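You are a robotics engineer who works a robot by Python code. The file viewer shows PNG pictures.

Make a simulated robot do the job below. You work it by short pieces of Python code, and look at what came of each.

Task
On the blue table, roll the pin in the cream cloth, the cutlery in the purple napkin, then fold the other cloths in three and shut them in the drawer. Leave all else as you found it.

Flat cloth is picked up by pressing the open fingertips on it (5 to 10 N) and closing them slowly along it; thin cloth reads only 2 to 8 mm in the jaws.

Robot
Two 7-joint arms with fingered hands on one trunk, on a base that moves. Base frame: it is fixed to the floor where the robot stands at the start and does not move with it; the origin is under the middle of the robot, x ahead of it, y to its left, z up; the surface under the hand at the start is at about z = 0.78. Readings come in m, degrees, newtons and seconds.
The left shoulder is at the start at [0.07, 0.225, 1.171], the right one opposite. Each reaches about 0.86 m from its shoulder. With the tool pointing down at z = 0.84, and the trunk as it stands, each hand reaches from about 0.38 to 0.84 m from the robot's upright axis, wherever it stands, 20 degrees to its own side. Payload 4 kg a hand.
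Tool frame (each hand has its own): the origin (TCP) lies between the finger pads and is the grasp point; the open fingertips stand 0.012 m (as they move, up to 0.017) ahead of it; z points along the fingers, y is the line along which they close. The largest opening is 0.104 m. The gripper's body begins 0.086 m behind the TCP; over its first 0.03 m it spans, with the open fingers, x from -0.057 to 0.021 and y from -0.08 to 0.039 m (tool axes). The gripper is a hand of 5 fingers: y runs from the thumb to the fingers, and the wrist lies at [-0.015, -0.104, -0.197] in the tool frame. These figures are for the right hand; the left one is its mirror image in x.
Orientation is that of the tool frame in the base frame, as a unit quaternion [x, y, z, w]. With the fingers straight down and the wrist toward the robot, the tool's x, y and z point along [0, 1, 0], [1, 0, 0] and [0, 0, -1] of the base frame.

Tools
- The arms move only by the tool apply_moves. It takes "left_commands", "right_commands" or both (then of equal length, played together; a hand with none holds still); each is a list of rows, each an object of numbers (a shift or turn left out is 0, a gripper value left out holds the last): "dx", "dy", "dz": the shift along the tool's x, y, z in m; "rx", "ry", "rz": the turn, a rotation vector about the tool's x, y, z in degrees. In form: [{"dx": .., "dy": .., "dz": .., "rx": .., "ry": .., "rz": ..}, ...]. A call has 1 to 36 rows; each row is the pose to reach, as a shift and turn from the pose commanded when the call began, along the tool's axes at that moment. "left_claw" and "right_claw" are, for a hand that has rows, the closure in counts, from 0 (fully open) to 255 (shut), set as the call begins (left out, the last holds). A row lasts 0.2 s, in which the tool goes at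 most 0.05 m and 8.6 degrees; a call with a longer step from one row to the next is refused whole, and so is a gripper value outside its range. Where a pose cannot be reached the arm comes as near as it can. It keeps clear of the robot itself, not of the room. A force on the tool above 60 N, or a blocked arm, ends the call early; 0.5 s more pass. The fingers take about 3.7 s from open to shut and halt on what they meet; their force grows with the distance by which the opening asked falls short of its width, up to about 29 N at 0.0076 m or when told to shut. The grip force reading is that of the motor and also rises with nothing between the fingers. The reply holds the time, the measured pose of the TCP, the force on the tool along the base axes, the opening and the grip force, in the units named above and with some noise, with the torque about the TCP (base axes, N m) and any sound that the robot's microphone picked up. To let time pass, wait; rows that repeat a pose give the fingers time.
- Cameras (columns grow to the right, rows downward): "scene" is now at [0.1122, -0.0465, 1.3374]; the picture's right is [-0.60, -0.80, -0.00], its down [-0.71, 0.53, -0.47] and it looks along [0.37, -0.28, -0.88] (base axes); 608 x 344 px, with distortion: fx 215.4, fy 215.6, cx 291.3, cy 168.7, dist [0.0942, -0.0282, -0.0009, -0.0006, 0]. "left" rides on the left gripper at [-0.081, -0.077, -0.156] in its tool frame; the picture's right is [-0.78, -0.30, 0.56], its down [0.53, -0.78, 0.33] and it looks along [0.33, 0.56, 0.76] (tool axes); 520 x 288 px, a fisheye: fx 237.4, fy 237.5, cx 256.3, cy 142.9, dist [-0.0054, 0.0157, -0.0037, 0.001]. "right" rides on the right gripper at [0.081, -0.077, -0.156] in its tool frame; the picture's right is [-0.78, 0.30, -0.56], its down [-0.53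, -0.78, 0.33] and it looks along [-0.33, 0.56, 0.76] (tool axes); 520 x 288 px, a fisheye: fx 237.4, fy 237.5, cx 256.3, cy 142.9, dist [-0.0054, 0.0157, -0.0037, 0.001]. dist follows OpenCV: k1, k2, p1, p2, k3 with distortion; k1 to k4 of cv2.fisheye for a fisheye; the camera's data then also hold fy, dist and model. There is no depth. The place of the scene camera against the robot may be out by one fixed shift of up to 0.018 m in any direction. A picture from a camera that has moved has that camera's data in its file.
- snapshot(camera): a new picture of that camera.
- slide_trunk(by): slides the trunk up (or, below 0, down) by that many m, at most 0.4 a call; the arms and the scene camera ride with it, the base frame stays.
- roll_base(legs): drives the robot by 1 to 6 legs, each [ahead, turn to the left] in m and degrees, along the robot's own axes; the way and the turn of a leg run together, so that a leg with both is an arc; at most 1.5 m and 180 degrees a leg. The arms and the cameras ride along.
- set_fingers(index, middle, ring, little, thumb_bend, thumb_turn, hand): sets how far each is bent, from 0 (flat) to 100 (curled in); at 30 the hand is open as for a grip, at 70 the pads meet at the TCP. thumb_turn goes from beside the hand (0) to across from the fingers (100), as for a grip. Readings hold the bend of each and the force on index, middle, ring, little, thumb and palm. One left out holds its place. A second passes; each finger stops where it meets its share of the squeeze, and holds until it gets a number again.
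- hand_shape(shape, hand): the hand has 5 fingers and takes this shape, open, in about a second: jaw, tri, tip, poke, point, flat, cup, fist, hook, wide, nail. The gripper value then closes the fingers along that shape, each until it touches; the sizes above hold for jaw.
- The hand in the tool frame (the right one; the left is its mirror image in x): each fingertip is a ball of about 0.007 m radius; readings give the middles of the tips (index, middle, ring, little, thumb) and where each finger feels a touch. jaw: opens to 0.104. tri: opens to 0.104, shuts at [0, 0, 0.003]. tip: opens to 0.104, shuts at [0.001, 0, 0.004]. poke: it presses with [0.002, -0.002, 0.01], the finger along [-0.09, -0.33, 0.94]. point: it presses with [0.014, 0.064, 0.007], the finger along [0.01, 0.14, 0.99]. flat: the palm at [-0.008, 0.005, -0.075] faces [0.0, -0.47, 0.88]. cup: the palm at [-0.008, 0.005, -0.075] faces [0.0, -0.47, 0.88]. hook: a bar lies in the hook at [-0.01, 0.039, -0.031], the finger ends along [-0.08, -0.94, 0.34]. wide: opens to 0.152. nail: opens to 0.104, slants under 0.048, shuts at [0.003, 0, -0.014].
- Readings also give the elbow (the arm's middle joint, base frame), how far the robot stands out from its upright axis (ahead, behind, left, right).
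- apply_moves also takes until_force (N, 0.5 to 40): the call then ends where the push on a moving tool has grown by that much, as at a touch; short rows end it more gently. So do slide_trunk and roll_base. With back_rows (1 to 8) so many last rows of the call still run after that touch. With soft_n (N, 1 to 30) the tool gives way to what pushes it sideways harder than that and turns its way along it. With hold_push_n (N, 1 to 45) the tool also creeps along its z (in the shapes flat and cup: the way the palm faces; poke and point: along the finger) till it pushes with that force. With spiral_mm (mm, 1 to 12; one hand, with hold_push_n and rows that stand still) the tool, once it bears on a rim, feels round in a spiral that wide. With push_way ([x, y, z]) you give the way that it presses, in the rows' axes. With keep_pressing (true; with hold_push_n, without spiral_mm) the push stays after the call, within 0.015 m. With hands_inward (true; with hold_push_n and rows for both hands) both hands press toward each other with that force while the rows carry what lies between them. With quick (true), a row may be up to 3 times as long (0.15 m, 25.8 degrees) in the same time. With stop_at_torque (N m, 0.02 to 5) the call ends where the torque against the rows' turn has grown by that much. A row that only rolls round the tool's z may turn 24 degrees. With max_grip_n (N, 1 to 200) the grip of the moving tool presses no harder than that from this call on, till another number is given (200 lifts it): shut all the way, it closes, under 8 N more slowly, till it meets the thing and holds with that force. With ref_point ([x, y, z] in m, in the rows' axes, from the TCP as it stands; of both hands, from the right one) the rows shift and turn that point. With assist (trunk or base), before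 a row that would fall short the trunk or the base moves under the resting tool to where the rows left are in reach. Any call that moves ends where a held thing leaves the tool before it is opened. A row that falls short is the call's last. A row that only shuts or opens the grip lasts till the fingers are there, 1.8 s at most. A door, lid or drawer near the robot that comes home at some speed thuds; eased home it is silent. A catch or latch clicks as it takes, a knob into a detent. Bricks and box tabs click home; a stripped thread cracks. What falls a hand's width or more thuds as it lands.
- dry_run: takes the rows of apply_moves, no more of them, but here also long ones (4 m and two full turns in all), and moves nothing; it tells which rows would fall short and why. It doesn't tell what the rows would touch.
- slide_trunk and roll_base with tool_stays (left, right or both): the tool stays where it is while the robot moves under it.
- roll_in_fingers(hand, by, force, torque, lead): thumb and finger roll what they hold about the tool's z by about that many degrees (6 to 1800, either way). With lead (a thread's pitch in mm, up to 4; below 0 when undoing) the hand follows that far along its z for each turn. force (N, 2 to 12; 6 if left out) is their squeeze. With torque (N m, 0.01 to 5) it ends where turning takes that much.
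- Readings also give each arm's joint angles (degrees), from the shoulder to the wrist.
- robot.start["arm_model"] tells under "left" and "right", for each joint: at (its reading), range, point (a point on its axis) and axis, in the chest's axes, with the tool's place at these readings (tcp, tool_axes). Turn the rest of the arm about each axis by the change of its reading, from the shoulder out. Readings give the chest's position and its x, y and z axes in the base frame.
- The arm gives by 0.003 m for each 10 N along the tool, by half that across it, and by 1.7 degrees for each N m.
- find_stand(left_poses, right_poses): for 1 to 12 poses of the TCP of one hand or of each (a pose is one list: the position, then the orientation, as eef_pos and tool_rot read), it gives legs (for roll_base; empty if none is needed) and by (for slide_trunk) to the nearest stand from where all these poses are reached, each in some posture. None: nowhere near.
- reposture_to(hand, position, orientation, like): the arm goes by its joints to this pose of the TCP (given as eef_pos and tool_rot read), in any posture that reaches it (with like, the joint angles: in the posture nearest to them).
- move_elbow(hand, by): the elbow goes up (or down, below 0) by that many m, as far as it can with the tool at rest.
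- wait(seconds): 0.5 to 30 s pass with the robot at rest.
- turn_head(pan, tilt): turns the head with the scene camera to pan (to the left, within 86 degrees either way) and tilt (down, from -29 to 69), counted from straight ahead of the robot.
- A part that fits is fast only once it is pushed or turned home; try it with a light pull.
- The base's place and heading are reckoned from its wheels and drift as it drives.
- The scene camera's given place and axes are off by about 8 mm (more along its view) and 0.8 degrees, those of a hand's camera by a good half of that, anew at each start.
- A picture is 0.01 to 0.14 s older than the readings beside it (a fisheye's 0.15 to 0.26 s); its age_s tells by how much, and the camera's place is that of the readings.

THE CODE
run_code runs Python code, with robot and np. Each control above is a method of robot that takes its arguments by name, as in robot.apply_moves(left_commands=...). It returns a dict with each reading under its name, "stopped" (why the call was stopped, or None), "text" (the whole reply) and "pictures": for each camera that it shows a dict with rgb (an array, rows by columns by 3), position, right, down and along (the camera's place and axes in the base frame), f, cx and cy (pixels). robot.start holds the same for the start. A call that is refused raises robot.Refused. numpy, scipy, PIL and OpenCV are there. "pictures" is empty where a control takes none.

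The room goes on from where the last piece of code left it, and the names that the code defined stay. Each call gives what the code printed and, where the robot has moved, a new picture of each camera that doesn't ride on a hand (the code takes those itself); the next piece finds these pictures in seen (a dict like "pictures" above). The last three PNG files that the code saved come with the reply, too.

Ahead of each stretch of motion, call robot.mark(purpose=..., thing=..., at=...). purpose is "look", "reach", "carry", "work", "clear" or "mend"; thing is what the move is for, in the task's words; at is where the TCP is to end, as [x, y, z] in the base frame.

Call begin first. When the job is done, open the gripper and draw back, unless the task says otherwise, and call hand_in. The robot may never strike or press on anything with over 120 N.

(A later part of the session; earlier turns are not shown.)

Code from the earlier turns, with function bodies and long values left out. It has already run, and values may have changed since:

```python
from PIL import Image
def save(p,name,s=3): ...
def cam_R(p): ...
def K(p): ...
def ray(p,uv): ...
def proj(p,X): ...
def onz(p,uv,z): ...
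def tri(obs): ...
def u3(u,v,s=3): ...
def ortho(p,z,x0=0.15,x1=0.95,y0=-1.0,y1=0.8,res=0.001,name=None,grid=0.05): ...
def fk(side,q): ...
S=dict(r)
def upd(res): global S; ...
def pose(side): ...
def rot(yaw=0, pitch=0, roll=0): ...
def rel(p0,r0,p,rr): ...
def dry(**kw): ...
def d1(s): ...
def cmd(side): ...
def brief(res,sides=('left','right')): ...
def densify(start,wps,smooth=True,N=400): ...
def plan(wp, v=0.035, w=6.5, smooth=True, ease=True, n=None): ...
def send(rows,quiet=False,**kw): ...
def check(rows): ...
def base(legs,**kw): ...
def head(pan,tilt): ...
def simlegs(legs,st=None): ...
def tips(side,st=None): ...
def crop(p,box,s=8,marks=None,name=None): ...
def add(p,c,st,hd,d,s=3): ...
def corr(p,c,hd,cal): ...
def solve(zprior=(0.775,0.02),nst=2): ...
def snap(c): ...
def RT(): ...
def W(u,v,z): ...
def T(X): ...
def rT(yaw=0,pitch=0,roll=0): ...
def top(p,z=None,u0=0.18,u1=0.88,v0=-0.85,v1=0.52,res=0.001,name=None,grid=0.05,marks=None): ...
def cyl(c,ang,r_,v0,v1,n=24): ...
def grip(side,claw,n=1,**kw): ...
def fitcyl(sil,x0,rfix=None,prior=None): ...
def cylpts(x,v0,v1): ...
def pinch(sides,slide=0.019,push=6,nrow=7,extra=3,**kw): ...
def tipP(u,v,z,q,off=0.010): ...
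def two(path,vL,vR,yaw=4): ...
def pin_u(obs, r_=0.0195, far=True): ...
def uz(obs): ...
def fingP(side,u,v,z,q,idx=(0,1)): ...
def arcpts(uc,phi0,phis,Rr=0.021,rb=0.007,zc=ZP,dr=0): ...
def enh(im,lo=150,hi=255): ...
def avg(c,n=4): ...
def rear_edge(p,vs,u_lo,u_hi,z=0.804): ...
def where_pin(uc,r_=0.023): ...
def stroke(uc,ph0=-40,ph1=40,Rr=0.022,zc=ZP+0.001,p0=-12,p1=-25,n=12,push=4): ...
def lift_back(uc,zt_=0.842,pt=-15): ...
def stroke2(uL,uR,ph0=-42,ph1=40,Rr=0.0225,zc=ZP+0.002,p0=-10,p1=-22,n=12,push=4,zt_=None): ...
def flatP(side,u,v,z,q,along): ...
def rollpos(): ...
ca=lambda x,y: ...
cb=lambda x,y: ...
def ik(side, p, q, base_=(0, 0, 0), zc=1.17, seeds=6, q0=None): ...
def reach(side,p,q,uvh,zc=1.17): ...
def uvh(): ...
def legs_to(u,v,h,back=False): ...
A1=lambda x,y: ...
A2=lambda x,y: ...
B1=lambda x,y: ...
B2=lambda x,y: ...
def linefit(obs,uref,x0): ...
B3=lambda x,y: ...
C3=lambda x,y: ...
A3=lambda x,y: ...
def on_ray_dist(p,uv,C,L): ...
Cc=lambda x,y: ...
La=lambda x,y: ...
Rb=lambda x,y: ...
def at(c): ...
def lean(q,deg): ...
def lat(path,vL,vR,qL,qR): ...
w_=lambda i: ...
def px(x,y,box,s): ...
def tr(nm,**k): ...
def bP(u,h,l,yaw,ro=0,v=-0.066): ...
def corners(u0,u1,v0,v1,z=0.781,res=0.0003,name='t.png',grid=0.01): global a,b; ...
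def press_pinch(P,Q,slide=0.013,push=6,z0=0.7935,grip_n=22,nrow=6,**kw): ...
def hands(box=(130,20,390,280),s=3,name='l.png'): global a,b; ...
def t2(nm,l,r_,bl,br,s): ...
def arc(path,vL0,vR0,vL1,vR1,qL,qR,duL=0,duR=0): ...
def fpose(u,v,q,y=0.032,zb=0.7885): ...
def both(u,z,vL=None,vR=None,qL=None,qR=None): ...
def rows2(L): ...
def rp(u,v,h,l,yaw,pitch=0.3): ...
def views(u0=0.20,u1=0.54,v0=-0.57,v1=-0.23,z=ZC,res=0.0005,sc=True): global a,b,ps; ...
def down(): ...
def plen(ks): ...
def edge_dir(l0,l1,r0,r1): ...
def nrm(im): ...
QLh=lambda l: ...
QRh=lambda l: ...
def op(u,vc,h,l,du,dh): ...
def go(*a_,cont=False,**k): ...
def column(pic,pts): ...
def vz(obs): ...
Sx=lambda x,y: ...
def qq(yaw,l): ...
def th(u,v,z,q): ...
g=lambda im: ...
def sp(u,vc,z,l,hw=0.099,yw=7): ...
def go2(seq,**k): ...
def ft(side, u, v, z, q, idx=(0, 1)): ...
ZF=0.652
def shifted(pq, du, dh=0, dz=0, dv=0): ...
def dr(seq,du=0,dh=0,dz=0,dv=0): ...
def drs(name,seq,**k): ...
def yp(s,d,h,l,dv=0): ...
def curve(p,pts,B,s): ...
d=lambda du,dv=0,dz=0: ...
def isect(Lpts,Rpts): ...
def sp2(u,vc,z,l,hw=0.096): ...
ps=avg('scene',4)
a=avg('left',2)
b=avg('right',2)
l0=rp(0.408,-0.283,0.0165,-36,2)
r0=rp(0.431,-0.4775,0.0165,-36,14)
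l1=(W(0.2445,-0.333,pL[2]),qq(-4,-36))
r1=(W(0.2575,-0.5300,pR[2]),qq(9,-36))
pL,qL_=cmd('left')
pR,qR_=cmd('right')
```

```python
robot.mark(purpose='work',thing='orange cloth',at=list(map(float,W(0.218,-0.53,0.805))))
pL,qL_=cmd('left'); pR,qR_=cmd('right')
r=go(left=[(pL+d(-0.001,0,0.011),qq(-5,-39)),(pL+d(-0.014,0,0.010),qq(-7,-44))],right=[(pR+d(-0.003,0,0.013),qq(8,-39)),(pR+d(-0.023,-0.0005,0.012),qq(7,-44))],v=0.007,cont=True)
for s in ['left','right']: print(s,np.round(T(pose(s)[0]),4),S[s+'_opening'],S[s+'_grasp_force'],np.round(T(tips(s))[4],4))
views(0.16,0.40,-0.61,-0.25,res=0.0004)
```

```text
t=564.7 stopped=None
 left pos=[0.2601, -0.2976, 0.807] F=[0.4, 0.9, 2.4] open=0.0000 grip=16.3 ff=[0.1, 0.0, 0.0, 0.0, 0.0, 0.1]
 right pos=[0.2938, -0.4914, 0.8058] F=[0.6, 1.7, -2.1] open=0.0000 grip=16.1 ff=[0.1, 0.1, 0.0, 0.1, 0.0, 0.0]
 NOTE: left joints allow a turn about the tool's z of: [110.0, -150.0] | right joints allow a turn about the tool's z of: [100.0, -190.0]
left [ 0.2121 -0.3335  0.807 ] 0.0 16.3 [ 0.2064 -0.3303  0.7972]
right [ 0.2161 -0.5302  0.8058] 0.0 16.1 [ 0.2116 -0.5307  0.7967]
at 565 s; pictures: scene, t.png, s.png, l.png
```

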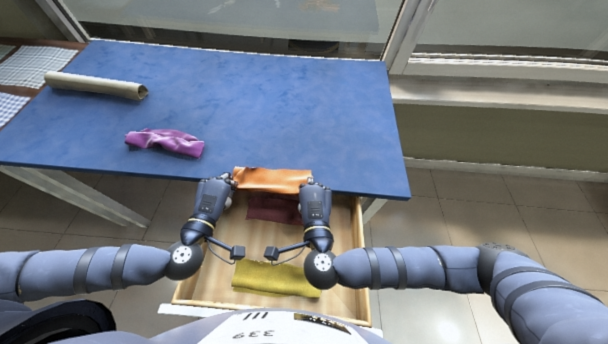

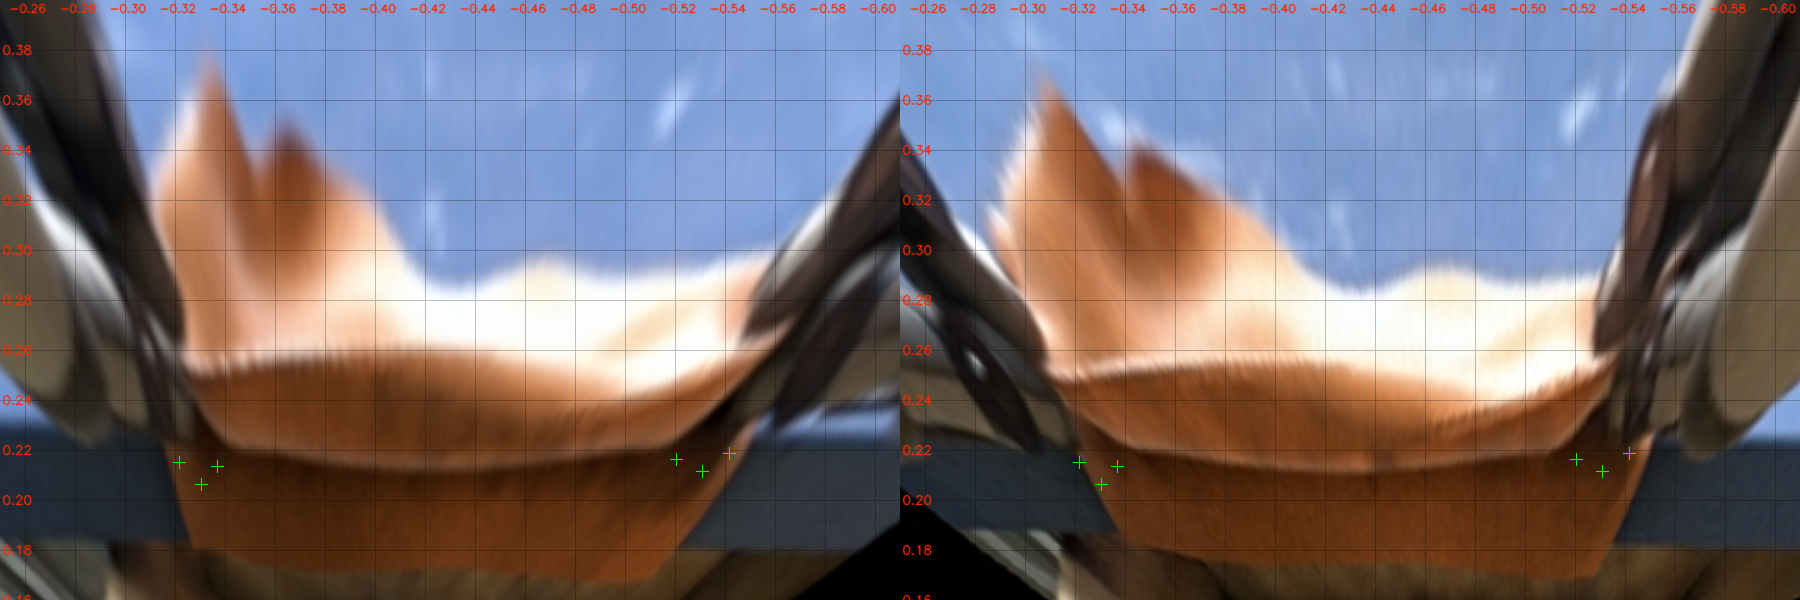

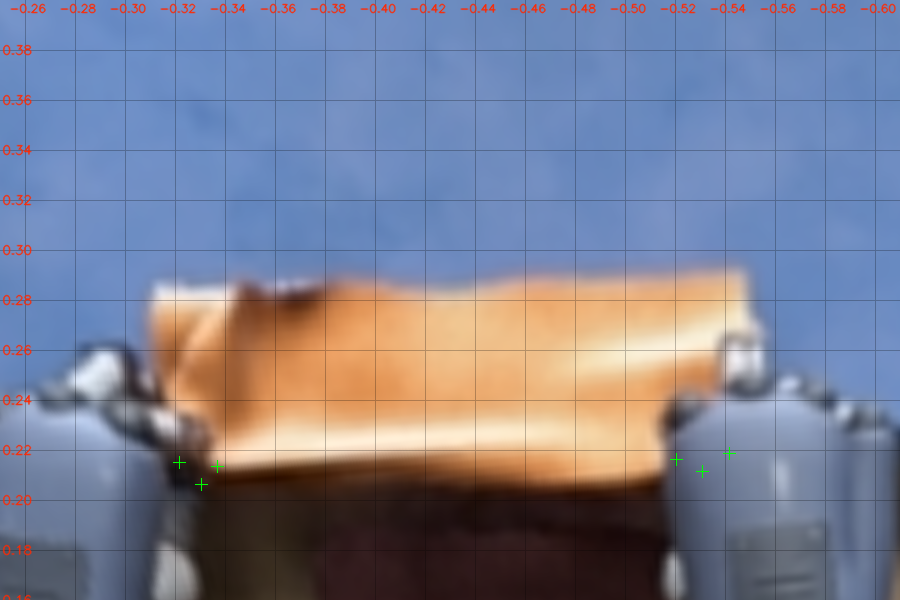

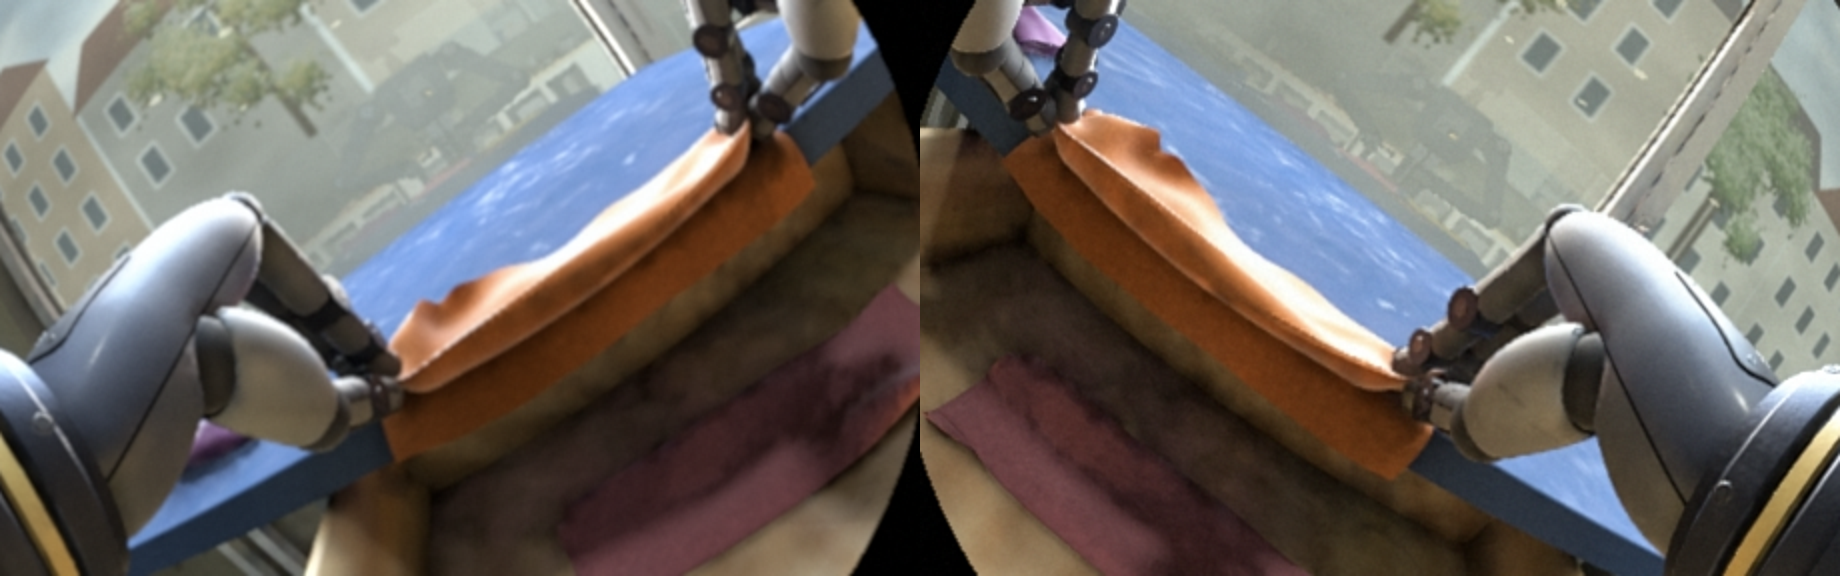

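```python
pl,pr=a,b; BL=(60,0,520,288);SL=2;BR=(0,0,460,288);SR=2
tr('hem L',l=(396,461),r=(1005-920,162)); tr('hem R',l=(815,190),r=(1392-920,479))
Image.fromarray(np.vstack([np.hstack([g(crop(a,(230,170,320,250),10)),g(crop(b,(20,40,110,120),10))]),np.hstack([g(crop(a,(410,40,500,120),10)),g(crop(b,(190,170,280,250),10))])])).save('z18.png')
top(ps,z=0.75,u0=0.16,u1=0.30,v0=-0.60,v1=-0.26,res=0.0003,grid=0.02,name='s.png'); Image.fromarray(g(g(np.array(Image.open('s.png'))))).save('s.png')
print(T(a['position']),T(b['position']),T(ps['position']))
```

```text
hem L [ 0.2244 -0.3063  0.7582] [0.0002 0.0002]
hem R [ 0.2171 -0.5499  0.7506] [0.0006 0.0006]
[ 0.0372 -0.3971  0.8617] [ 0.041  -0.4679  0.8656] [-0.0575 -0.5151  1.3504]
at 565 s; pictures: z18.png, s.png
```

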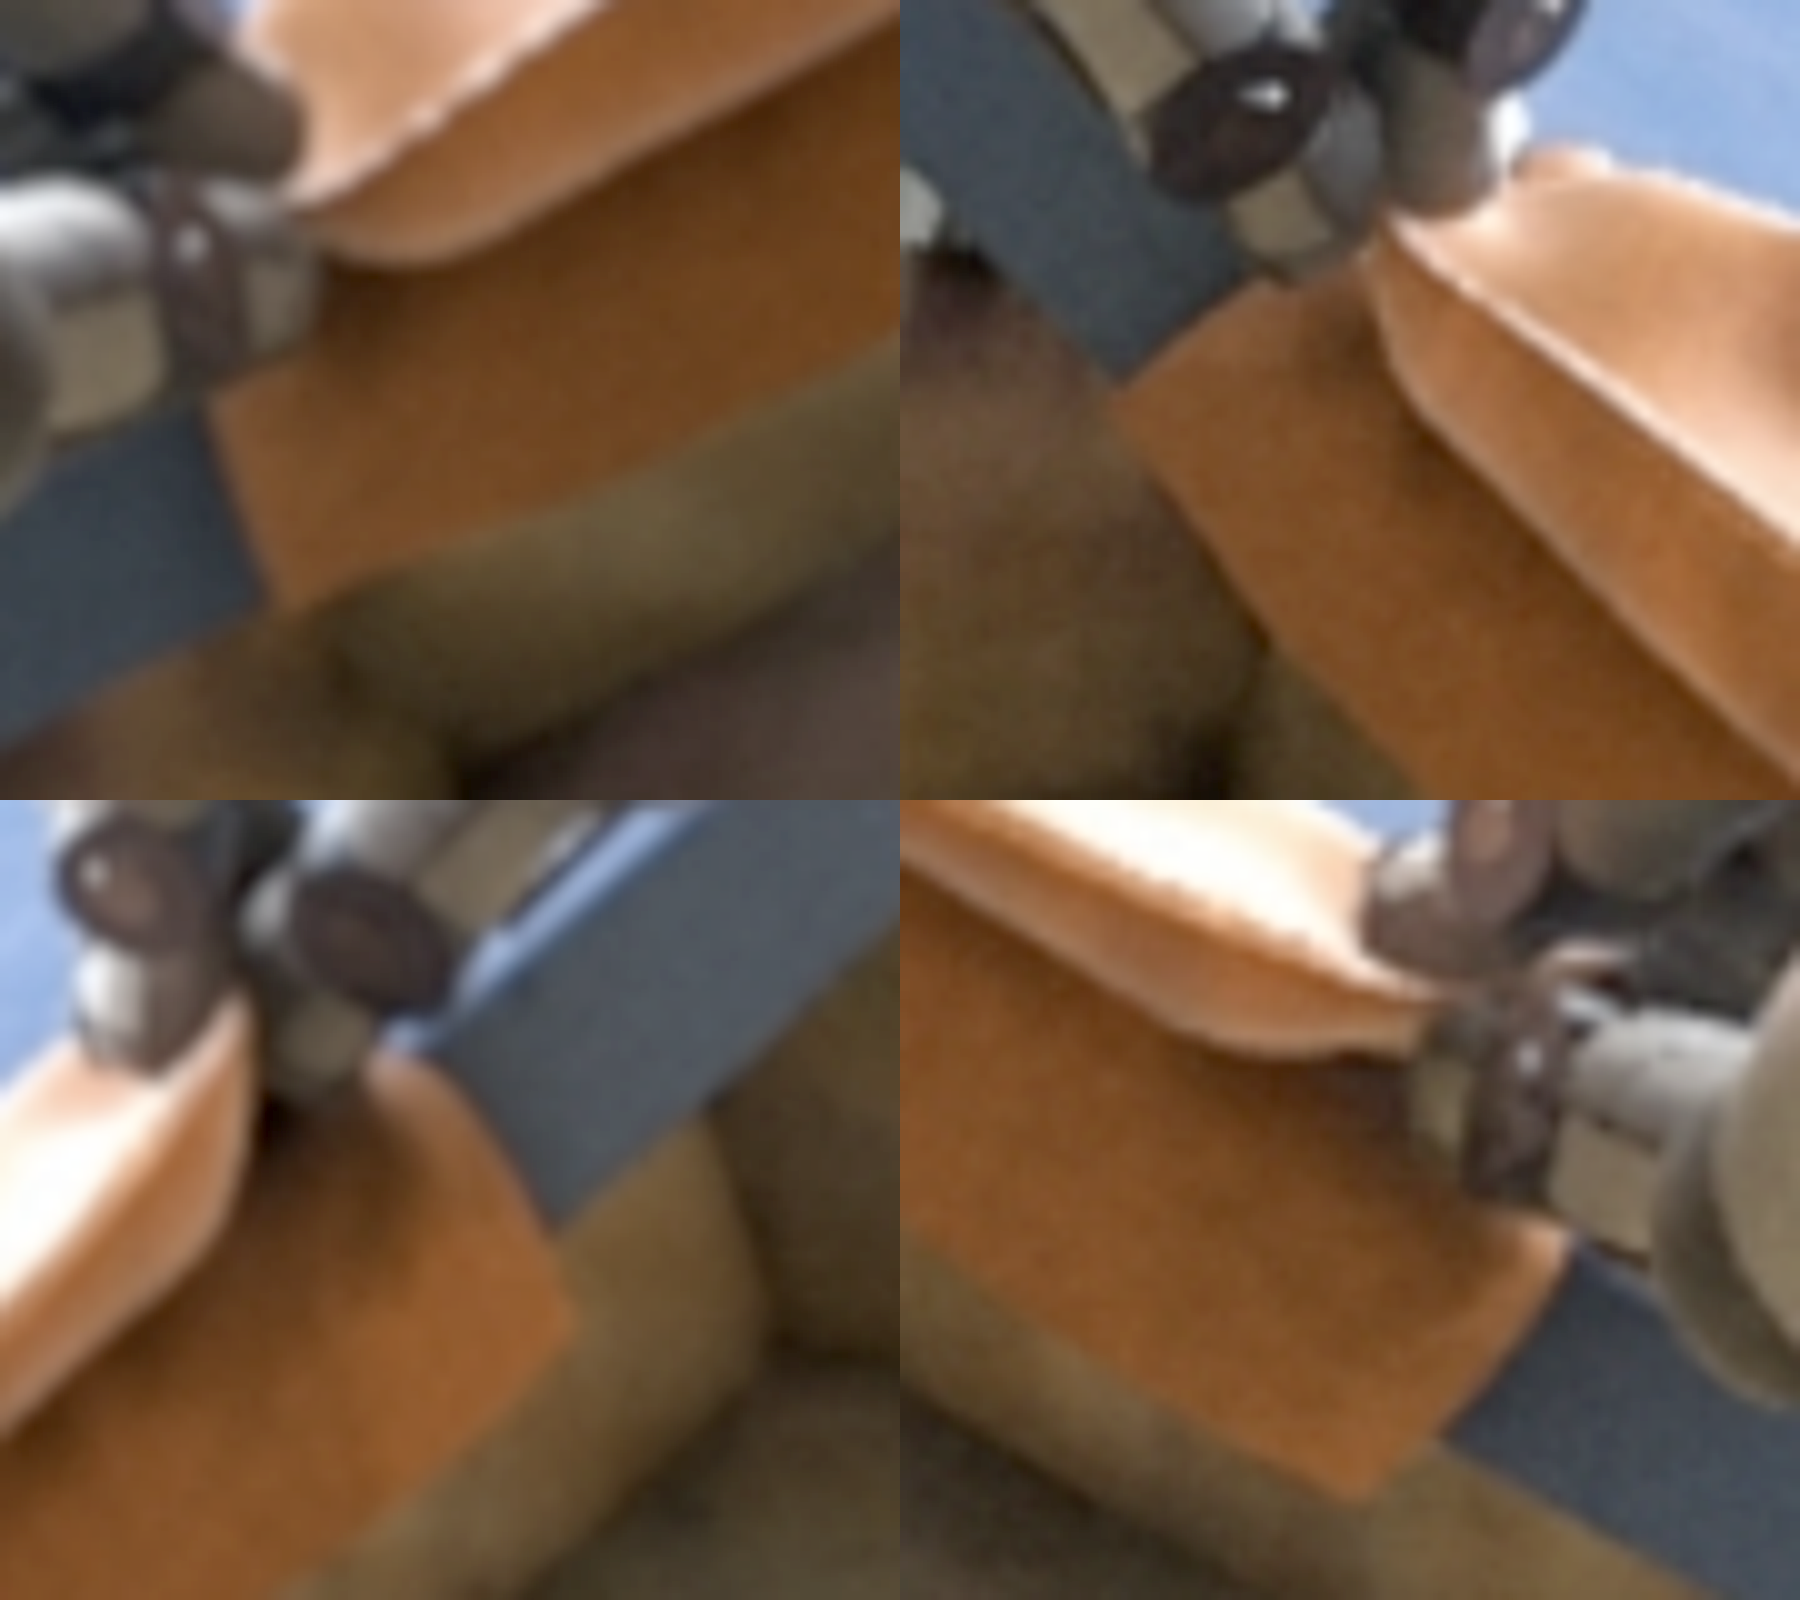

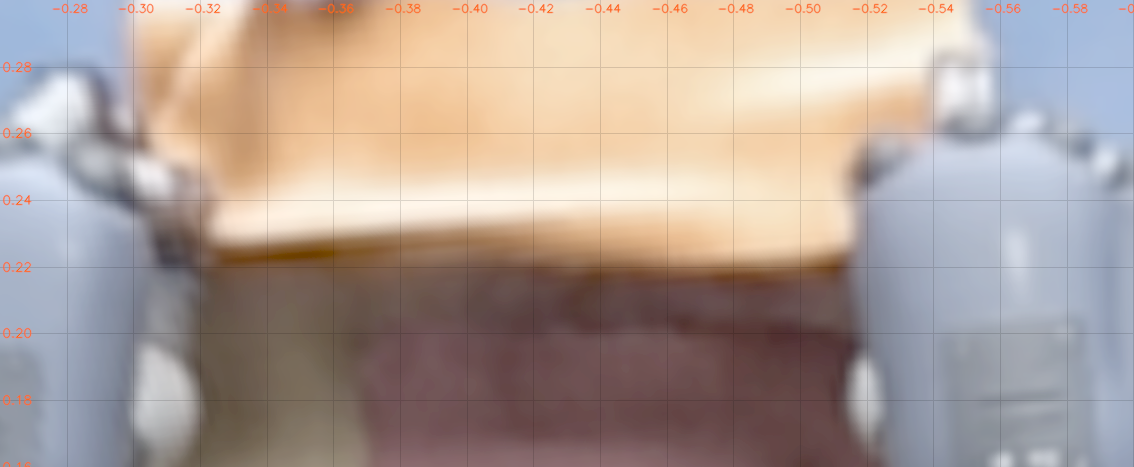

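```python
robot.mark(purpose='carry',thing='orange cloth',at=list(map(float,W(0.07,-0.47,0.672))))
def op(uL,zL,uR,zR,vc,l,D=0.1975):
    dv=np.sqrt(D**2-(uL-uR)**2-(zL-zR)**2)/2
    return ((W(uL,vc+dv,zL),lean(qq(-7,-44),l+44)),(W(uR,vc-dv,zR),lean(qq(7,-44),l+44)))
print(np.linalg.norm(cmd('left')[0]-cmd('right')[0]),np.linalg.norm(pose('left')[0]-pose('right')[0]))
seq=[op(0.214,0.838,0.216,0.826,-0.436,-44),op(0.205,0.872,0.205,0.846,-0.450,-44)]
r=go2(seq,v=0.016,cont=True)
base([[-0.135,0]]); print(uvh())
for s in ['left','right']: print(s,np.round(T(pose(s)[0]),4),S[s+'_opening'],S[s+'_grasp_force'])
ps=avg('scene',3); a=avg('left',2); b=avg('right',2)
Image.fromarray(np.hstack([g(crop(a,(100,0,520,288),2)),g(crop(b,(0,0,420,288),2))])).save('z19.png')
```

```text
0.1965377139449335 0.19671189592904648
t=566.7 stopped=None
 left pos=[0.2557, -0.3169, 0.8725] F=[-0.9, 1.3, 3.5] open=0.0000 grip=15.8 ff=[0.0, 0.0, 0.0, 0.0, 0.1, 0.0]
 right pos=[0.2855, -0.5103, 0.8441] F=[0.4, 1.6, -3.0] open=0.0000 grip=15.0 ff=[0.1, 0.1, 0.1, 0.0, 0.1, 0.0]
 NOTE: left joints allow a turn about the tool's z of: [70.0, -120.0] | right joints allow a turn about the tool's z of: [90.0, -190.0]
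t=568.3 stopped=None
 left pos=[0.1221, -0.338, 0.8728] F=[-0.7, 0.6, 2.6] open=0.0000 grip=15.6 ff=[0.0, 0.0, 0.1, 0.0, 0.0, 0.1]
 right pos=[0.1512, -0.531, 0.8445] F=[0.1, 1.7, -1.9] open=0.0000 grip=15.7 ff=[0.0, 0.0, 0.0, 0.0, 0.1, 0.0]
[-0.2506, -0.5597, 8.4]
[-0.3324 -0.5154 -0.3   ]
left [ 0.0696 -0.3526  0.8728] 0.0 15.6
right [ 0.0691 -0.5478  0.8445] 0.0 15.7
at 569 s; pictures: scene, z19.png
```

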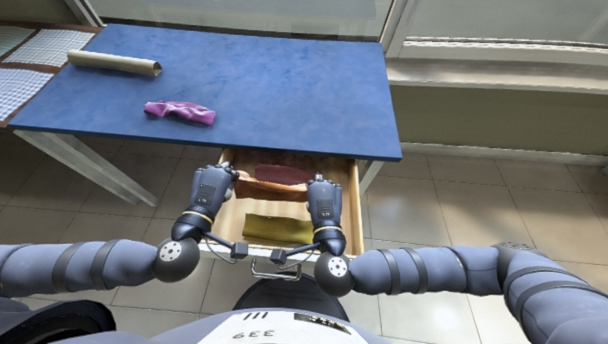

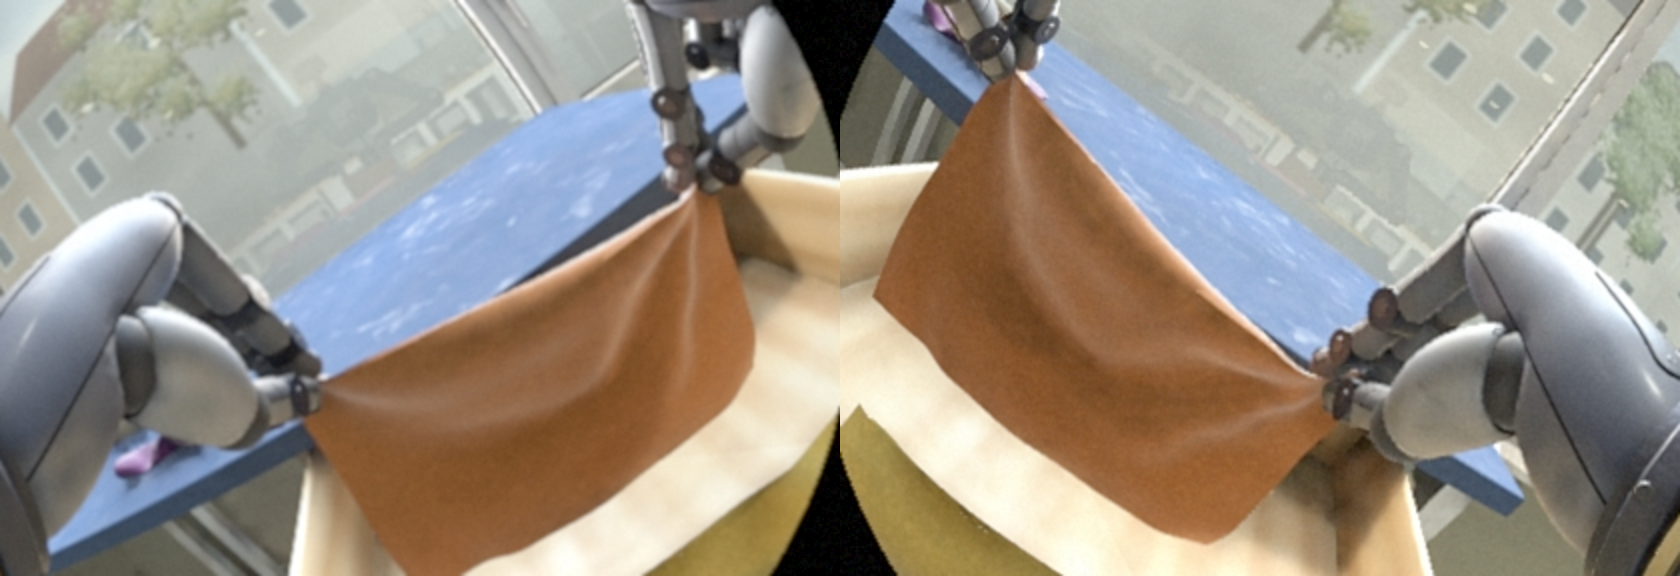

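View /workdir/runs/start0/z19.png

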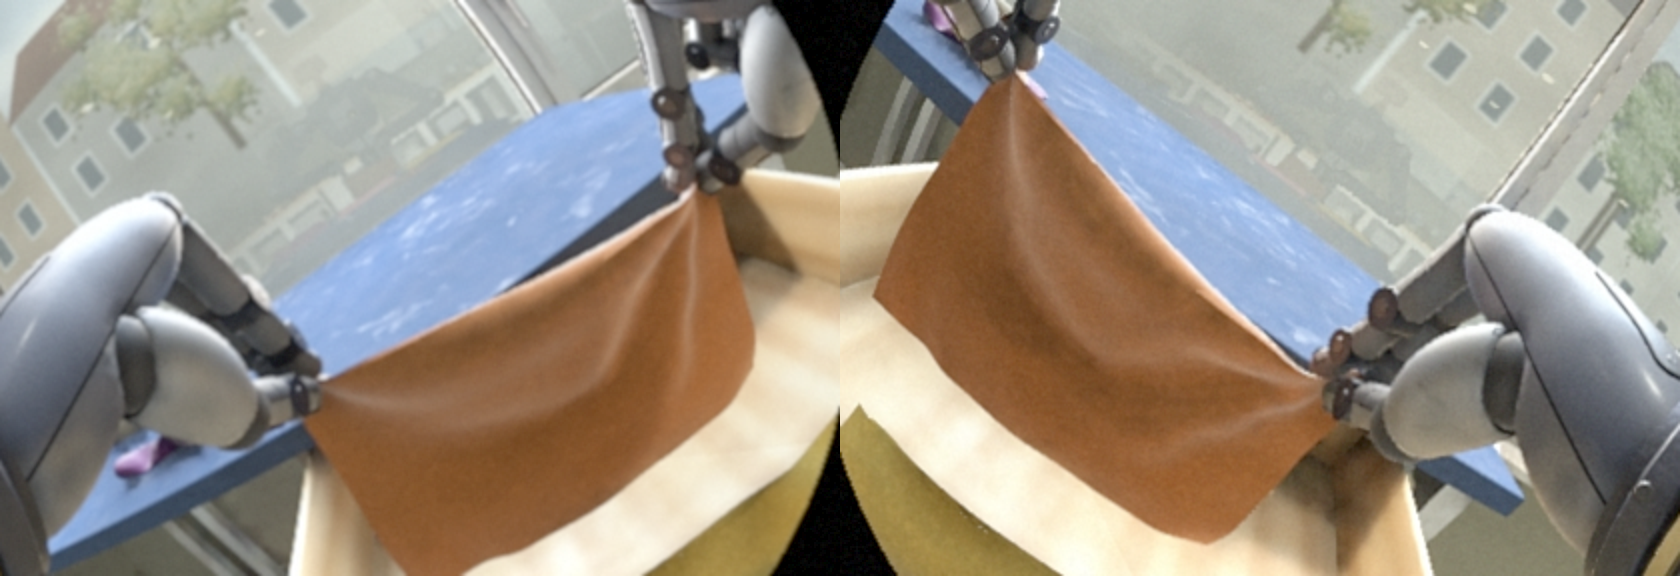

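```python
pl,pr=a,b; BL=(100,0,520,288);SL=2;BR=(0,0,420,288);SR=2
tr('hem R',l=(752,368),r=(1210-840,545))
cs=curve(pl,[(460,576),(495,559),(520,552),(560,528),(600,503),(650,464),(700,427),(730,403),(752,368)],BL,SL)
for q in [(920,340),(940,368),(990,413),(1040,452),(1100,493),(1160,531)]:
    best=min(((tri([(pr,px(q[0]-840,q[1],BR,SR)),(pl,c)])) for c in cs),key=lambda t:np.sum(t[1])); print(q,np.round(T(best[0]),4),np.round(best[1],4))
cs=curve(pl,[(305,420),(340,470),(375,522),(408,576),(425,603)],BL,SL)
for q in [(873,297),(905,220),(960,125)]:
    best=min(((tri([(pr,px(q[0]-840,q[1],BR,SR)),(pl,c)])) for c in cs),key=lambda t:np.sum(t[1])); print('left edge',q,np.round(T(best[0]),4),np.round(best[1],4))
top(ps,z=0.66,u0=-0.10,u1=0.30,v0=-0.72,v1=-0.22,res=0.0005,grid=0.02,name='s.png')
```

```text
hem R [ 0.0931 -0.5605  0.6944] [0.0008 0.0008]
(920, 340) [ 0.0329 -0.3906  0.757 ] [0. 0.]
(940, 368) [ 0.0645 -0.3859  0.718 ] [0. 0.]
(990, 413) [ 0.0731 -0.4184  0.7078] [0. 0.]
(1040, 452) [ 0.0866 -0.4496  0.6927] [0.0001 0.0001]
(1100, 493) [ 0.0862 -0.4902  0.6936] [0. 0.]
(1160, 531) [ 0.0763 -0.5278  0.7034] [0.0001 0.0001]
left edge (873, 297) [ 0.0797 -0.3144  0.7036] [0.0001 0.0001]
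left edge (905, 220) [ 0.0765 -0.3267  0.7648] [0.0001 0.0001]
left edge (960, 125) [ 0.0845 -0.3319  0.8215] [0. 0.]
at 569 s; pictures: s.png
```

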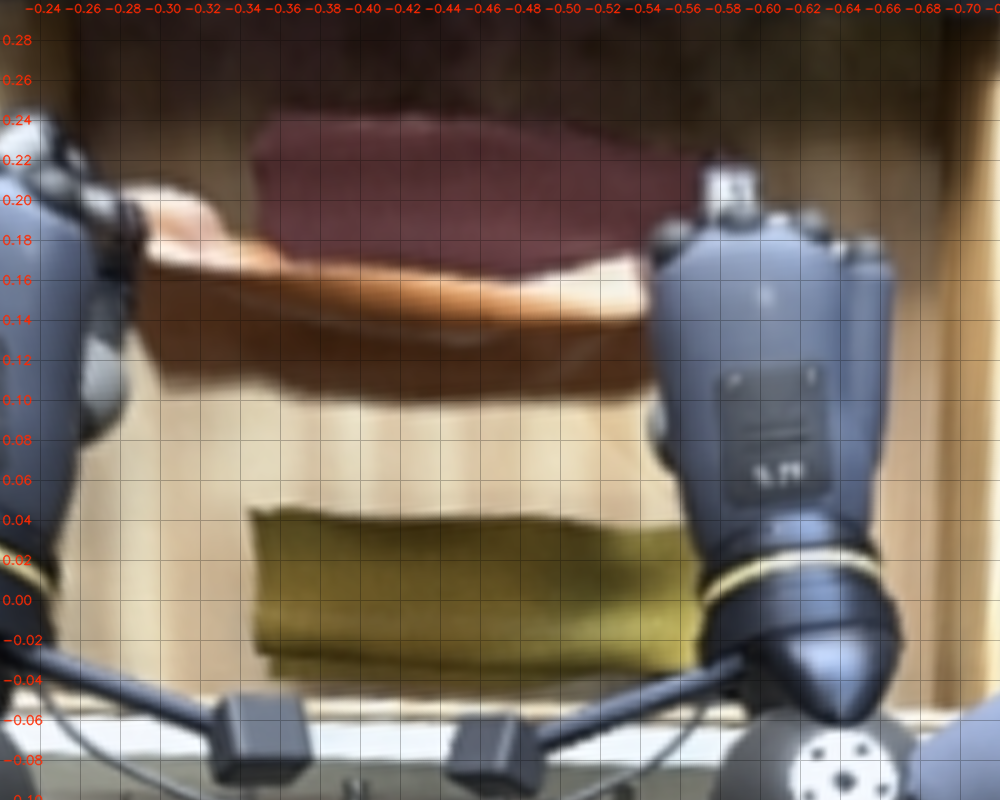

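```python
F0=ZF+0.001
seq=[op(0.045,F0+0.185,0.043,F0+0.165,-0.462,-40),op(0.040,F0+0.172,0.038,F0+0.153,-0.466,-38),op(0.064,F0+0.157,0.062,F0+0.138,-0.467,-35),op(0.100,F0+0.130,0.098,F0+0.111,-0.467,-31),op(0.133,F0+0.099,0.131,F0+0.080,-0.467,-28)]
rows=plan({'left':[x[0] for x in seq],'right':[x[1] for x in seq]},v=0.014); print(len(rows['left']),check(rows)[:400])
print(dr([op(0.133,F0+0.099,0.131,F0+0.080,-0.467,-28),op(0.085,F0+0.052,0.092,F0+0.042,-0.467,-24),op(0.064,F0+0.02,0.073,F0+0.02,-0.467,-23),op(0.035,F0+0.04,0.04,F0+0.04,-0.467,-10)])[:200])
```

```text
15 every row is in reach
left fingertips at the last pose, as now bent (base frame): [[0.189, -0.348, 0.749], [0.189, -0.333, 0.748], [0.152, -0.319, 0.807], [0.148, -0.307, 0.809], [0.179, -0.342, 0.744]]
right fingertips at the last pose, as now bent (base frame): [[0.213, -0.529, 0.73], [0.22, -0.549, 0.73], [0.19, -0.574, 0.787], [0.189, -0.587, 0.79], [0.209, -0.541, 0.726]]
every row is in reach
left fingertips at the last pose, as now bent (base frame): [[0.091, -0.362, 0.69], [0.09, -0.347, 0.689], [0.074, -0.331, 0.755], [0.07, -0.319, 0.758], [0.08, -0.357, 0.688]]
r
at 570 s; pictures: scene
```

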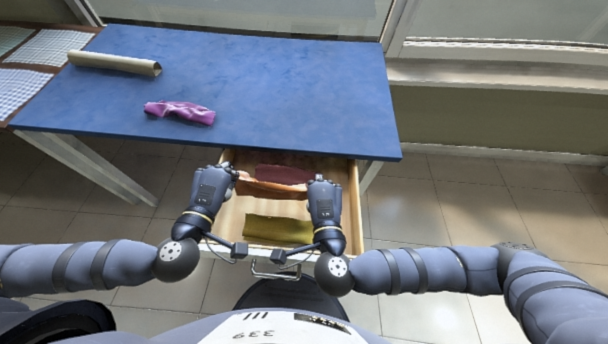

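```python
robot.mark(purpose='work',thing='orange cloth',at=list(map(float,W(0.07,-0.565,0.673))))
r=go2(seq,v=0.012,cont=True)
for s in ['left','right']: print(s,np.round(T(pose(s)[0]),4),S[s+'_opening'],S[s+'_grasp_force'])
views(0.0,0.26,-0.66,-0.28,z=ZF+0.002,res=0.0004)
```

```text
t=573.8 stopped=None
 left pos=[0.1886, -0.3446, 0.7514] F=[-0.3, 0.0, 2.1] open=0.0000 grip=15.5 ff=[0.1, 0.0, 0.1, 0.0, 0.0, 0.0]
 right pos=[0.2162, -0.5385, 0.7326] F=[-1.7, 0.6, -0.2] open=0.0000 grip=15.7 ff=[0.0, 0.0, 0.1, 0.1, 0.0, 0.0]
 NOTE: left joints allow a turn about the tool's z of: [320.0, -130.0] | right joints allow a turn about the tool's z of: [110.0, -120.0]
left [ 0.1343 -0.3692  0.7514] 0.0 15.5
right [ 0.1323 -0.565   0.7326] 0.0 15.7
at 574 s; pictures: scene, t.png, s.png, l.png
```

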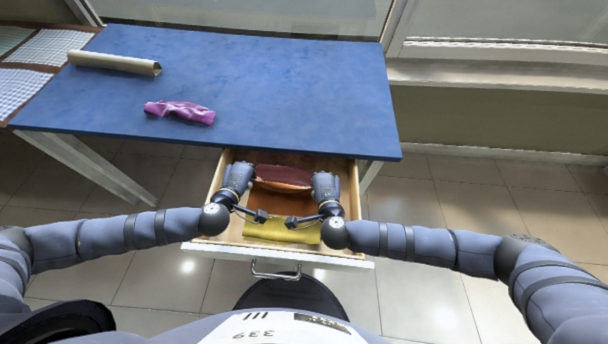

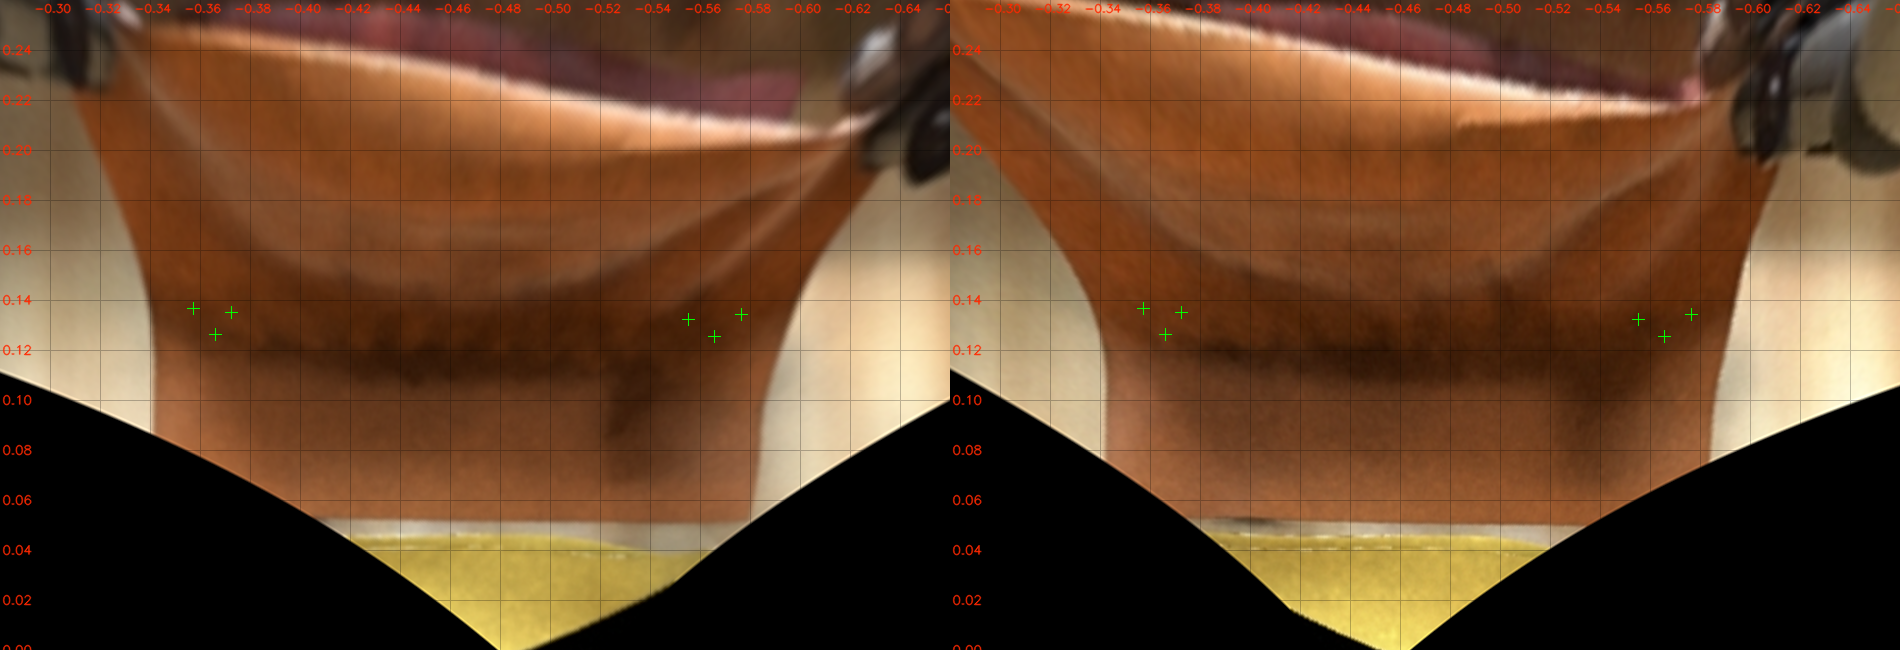

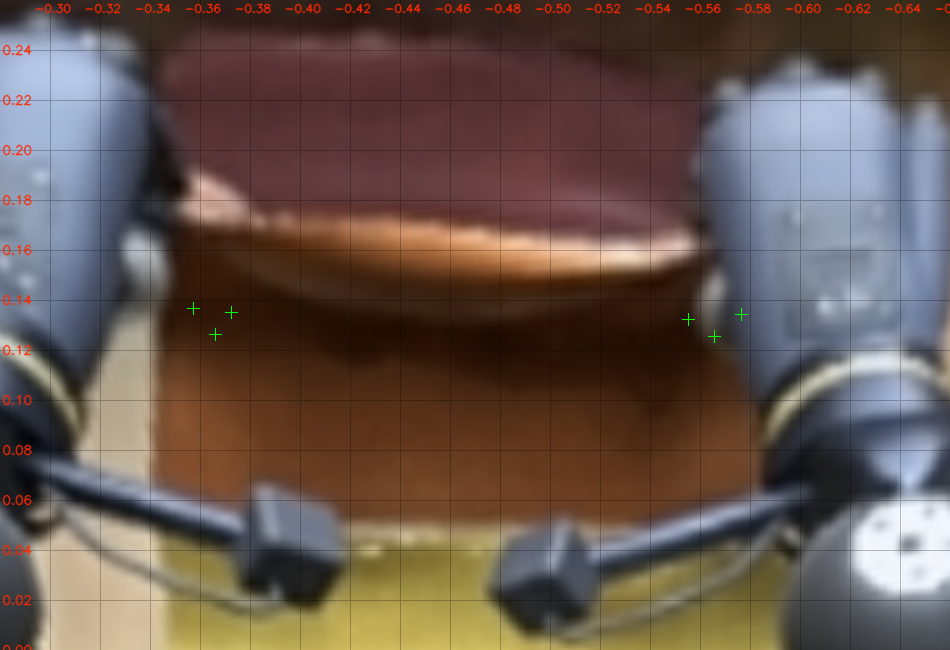

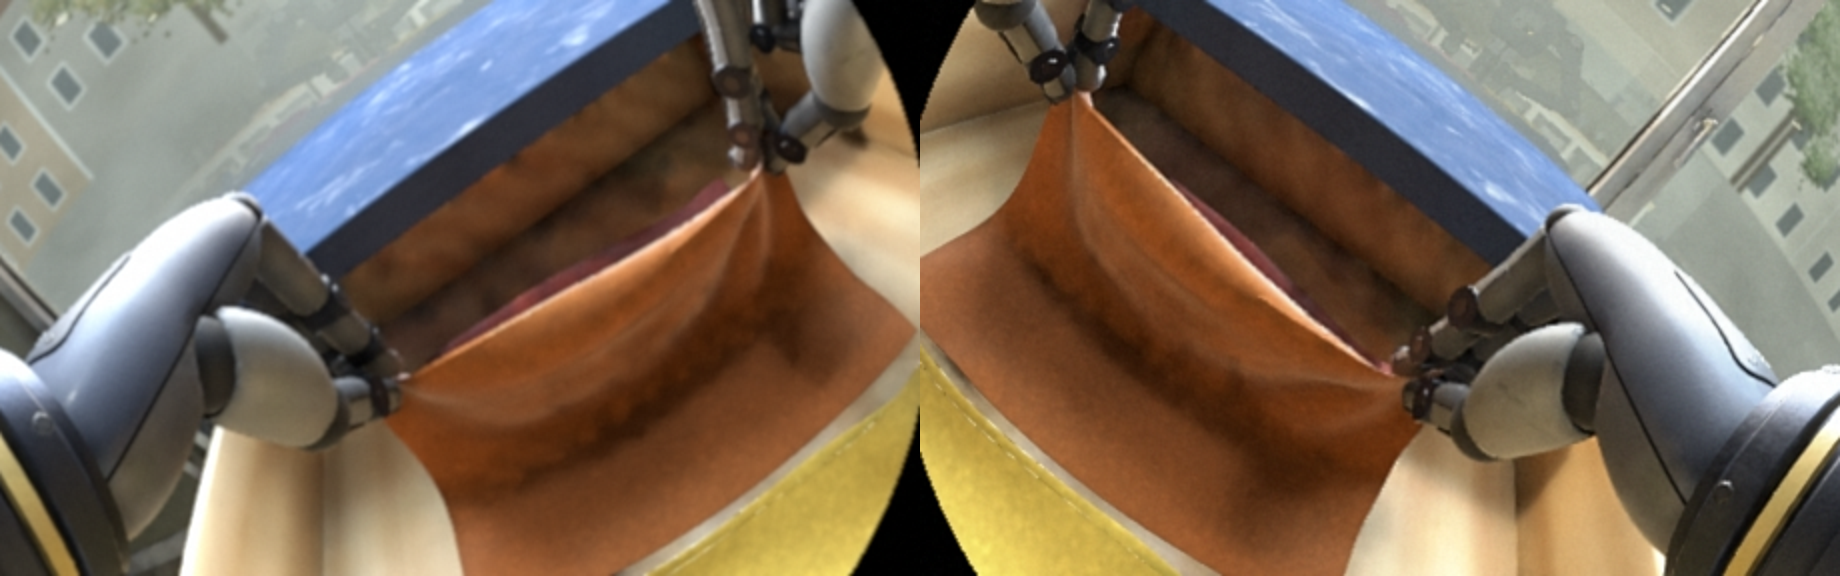

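```python
seq=[op(0.128,F0+0.083,0.126,F0+0.066,-0.466,-27,0.198),op(0.106,F0+0.073,0.108,F0+0.057,-0.465,-26,0.198),op(0.079,F0+0.050,0.085,F0+0.041,-0.464,-24,0.1985),op(0.063,F0+0.021,0.070,F0+0.021,-0.464,-23,0.1985)]
r=go2(seq,v=0.012,cont=True)
for s in ['left','right']: print(s,np.round(T(pose(s)[0]),4),S[s+'_opening'],S[s+'_grasp_force'],np.round(T(tips(s))[4],4))
views(-0.02,0.22,-0.66,-0.28,z=ZF+0.006,res=0.0004)
```

```text
t=576.2 stopped=None
 left pos=[0.1181, -0.3514, 0.6736] F=[-0.9, 0.1, 1.4] open=0.0000 grip=16.0 ff=[0.0, 0.0, 0.0, 0.0, 0.0, 0.1]
 right pos=[0.1553, -0.5456, 0.6746] F=[0.3, 0.2, 0.6] open=0.0000 grip=16.1 ff=[0.0, 0.0, 0.1, 0.0, 0.0, 0.0]
 NOTE: left joints allow a turn about the tool's z of: [310.0, -150.0] | right joints allow a turn about the tool's z of: [130.0, -110.0]
left [ 0.0636 -0.3652  0.6736] 0.0 16.0 [ 0.0548 -0.3619  0.6665]
right [ 0.071  -0.5628  0.6746] 0.0 16.1 [ 0.0636 -0.5633  0.6676]
at 576 s; pictures: scene, t.png, s.png, l.png
```

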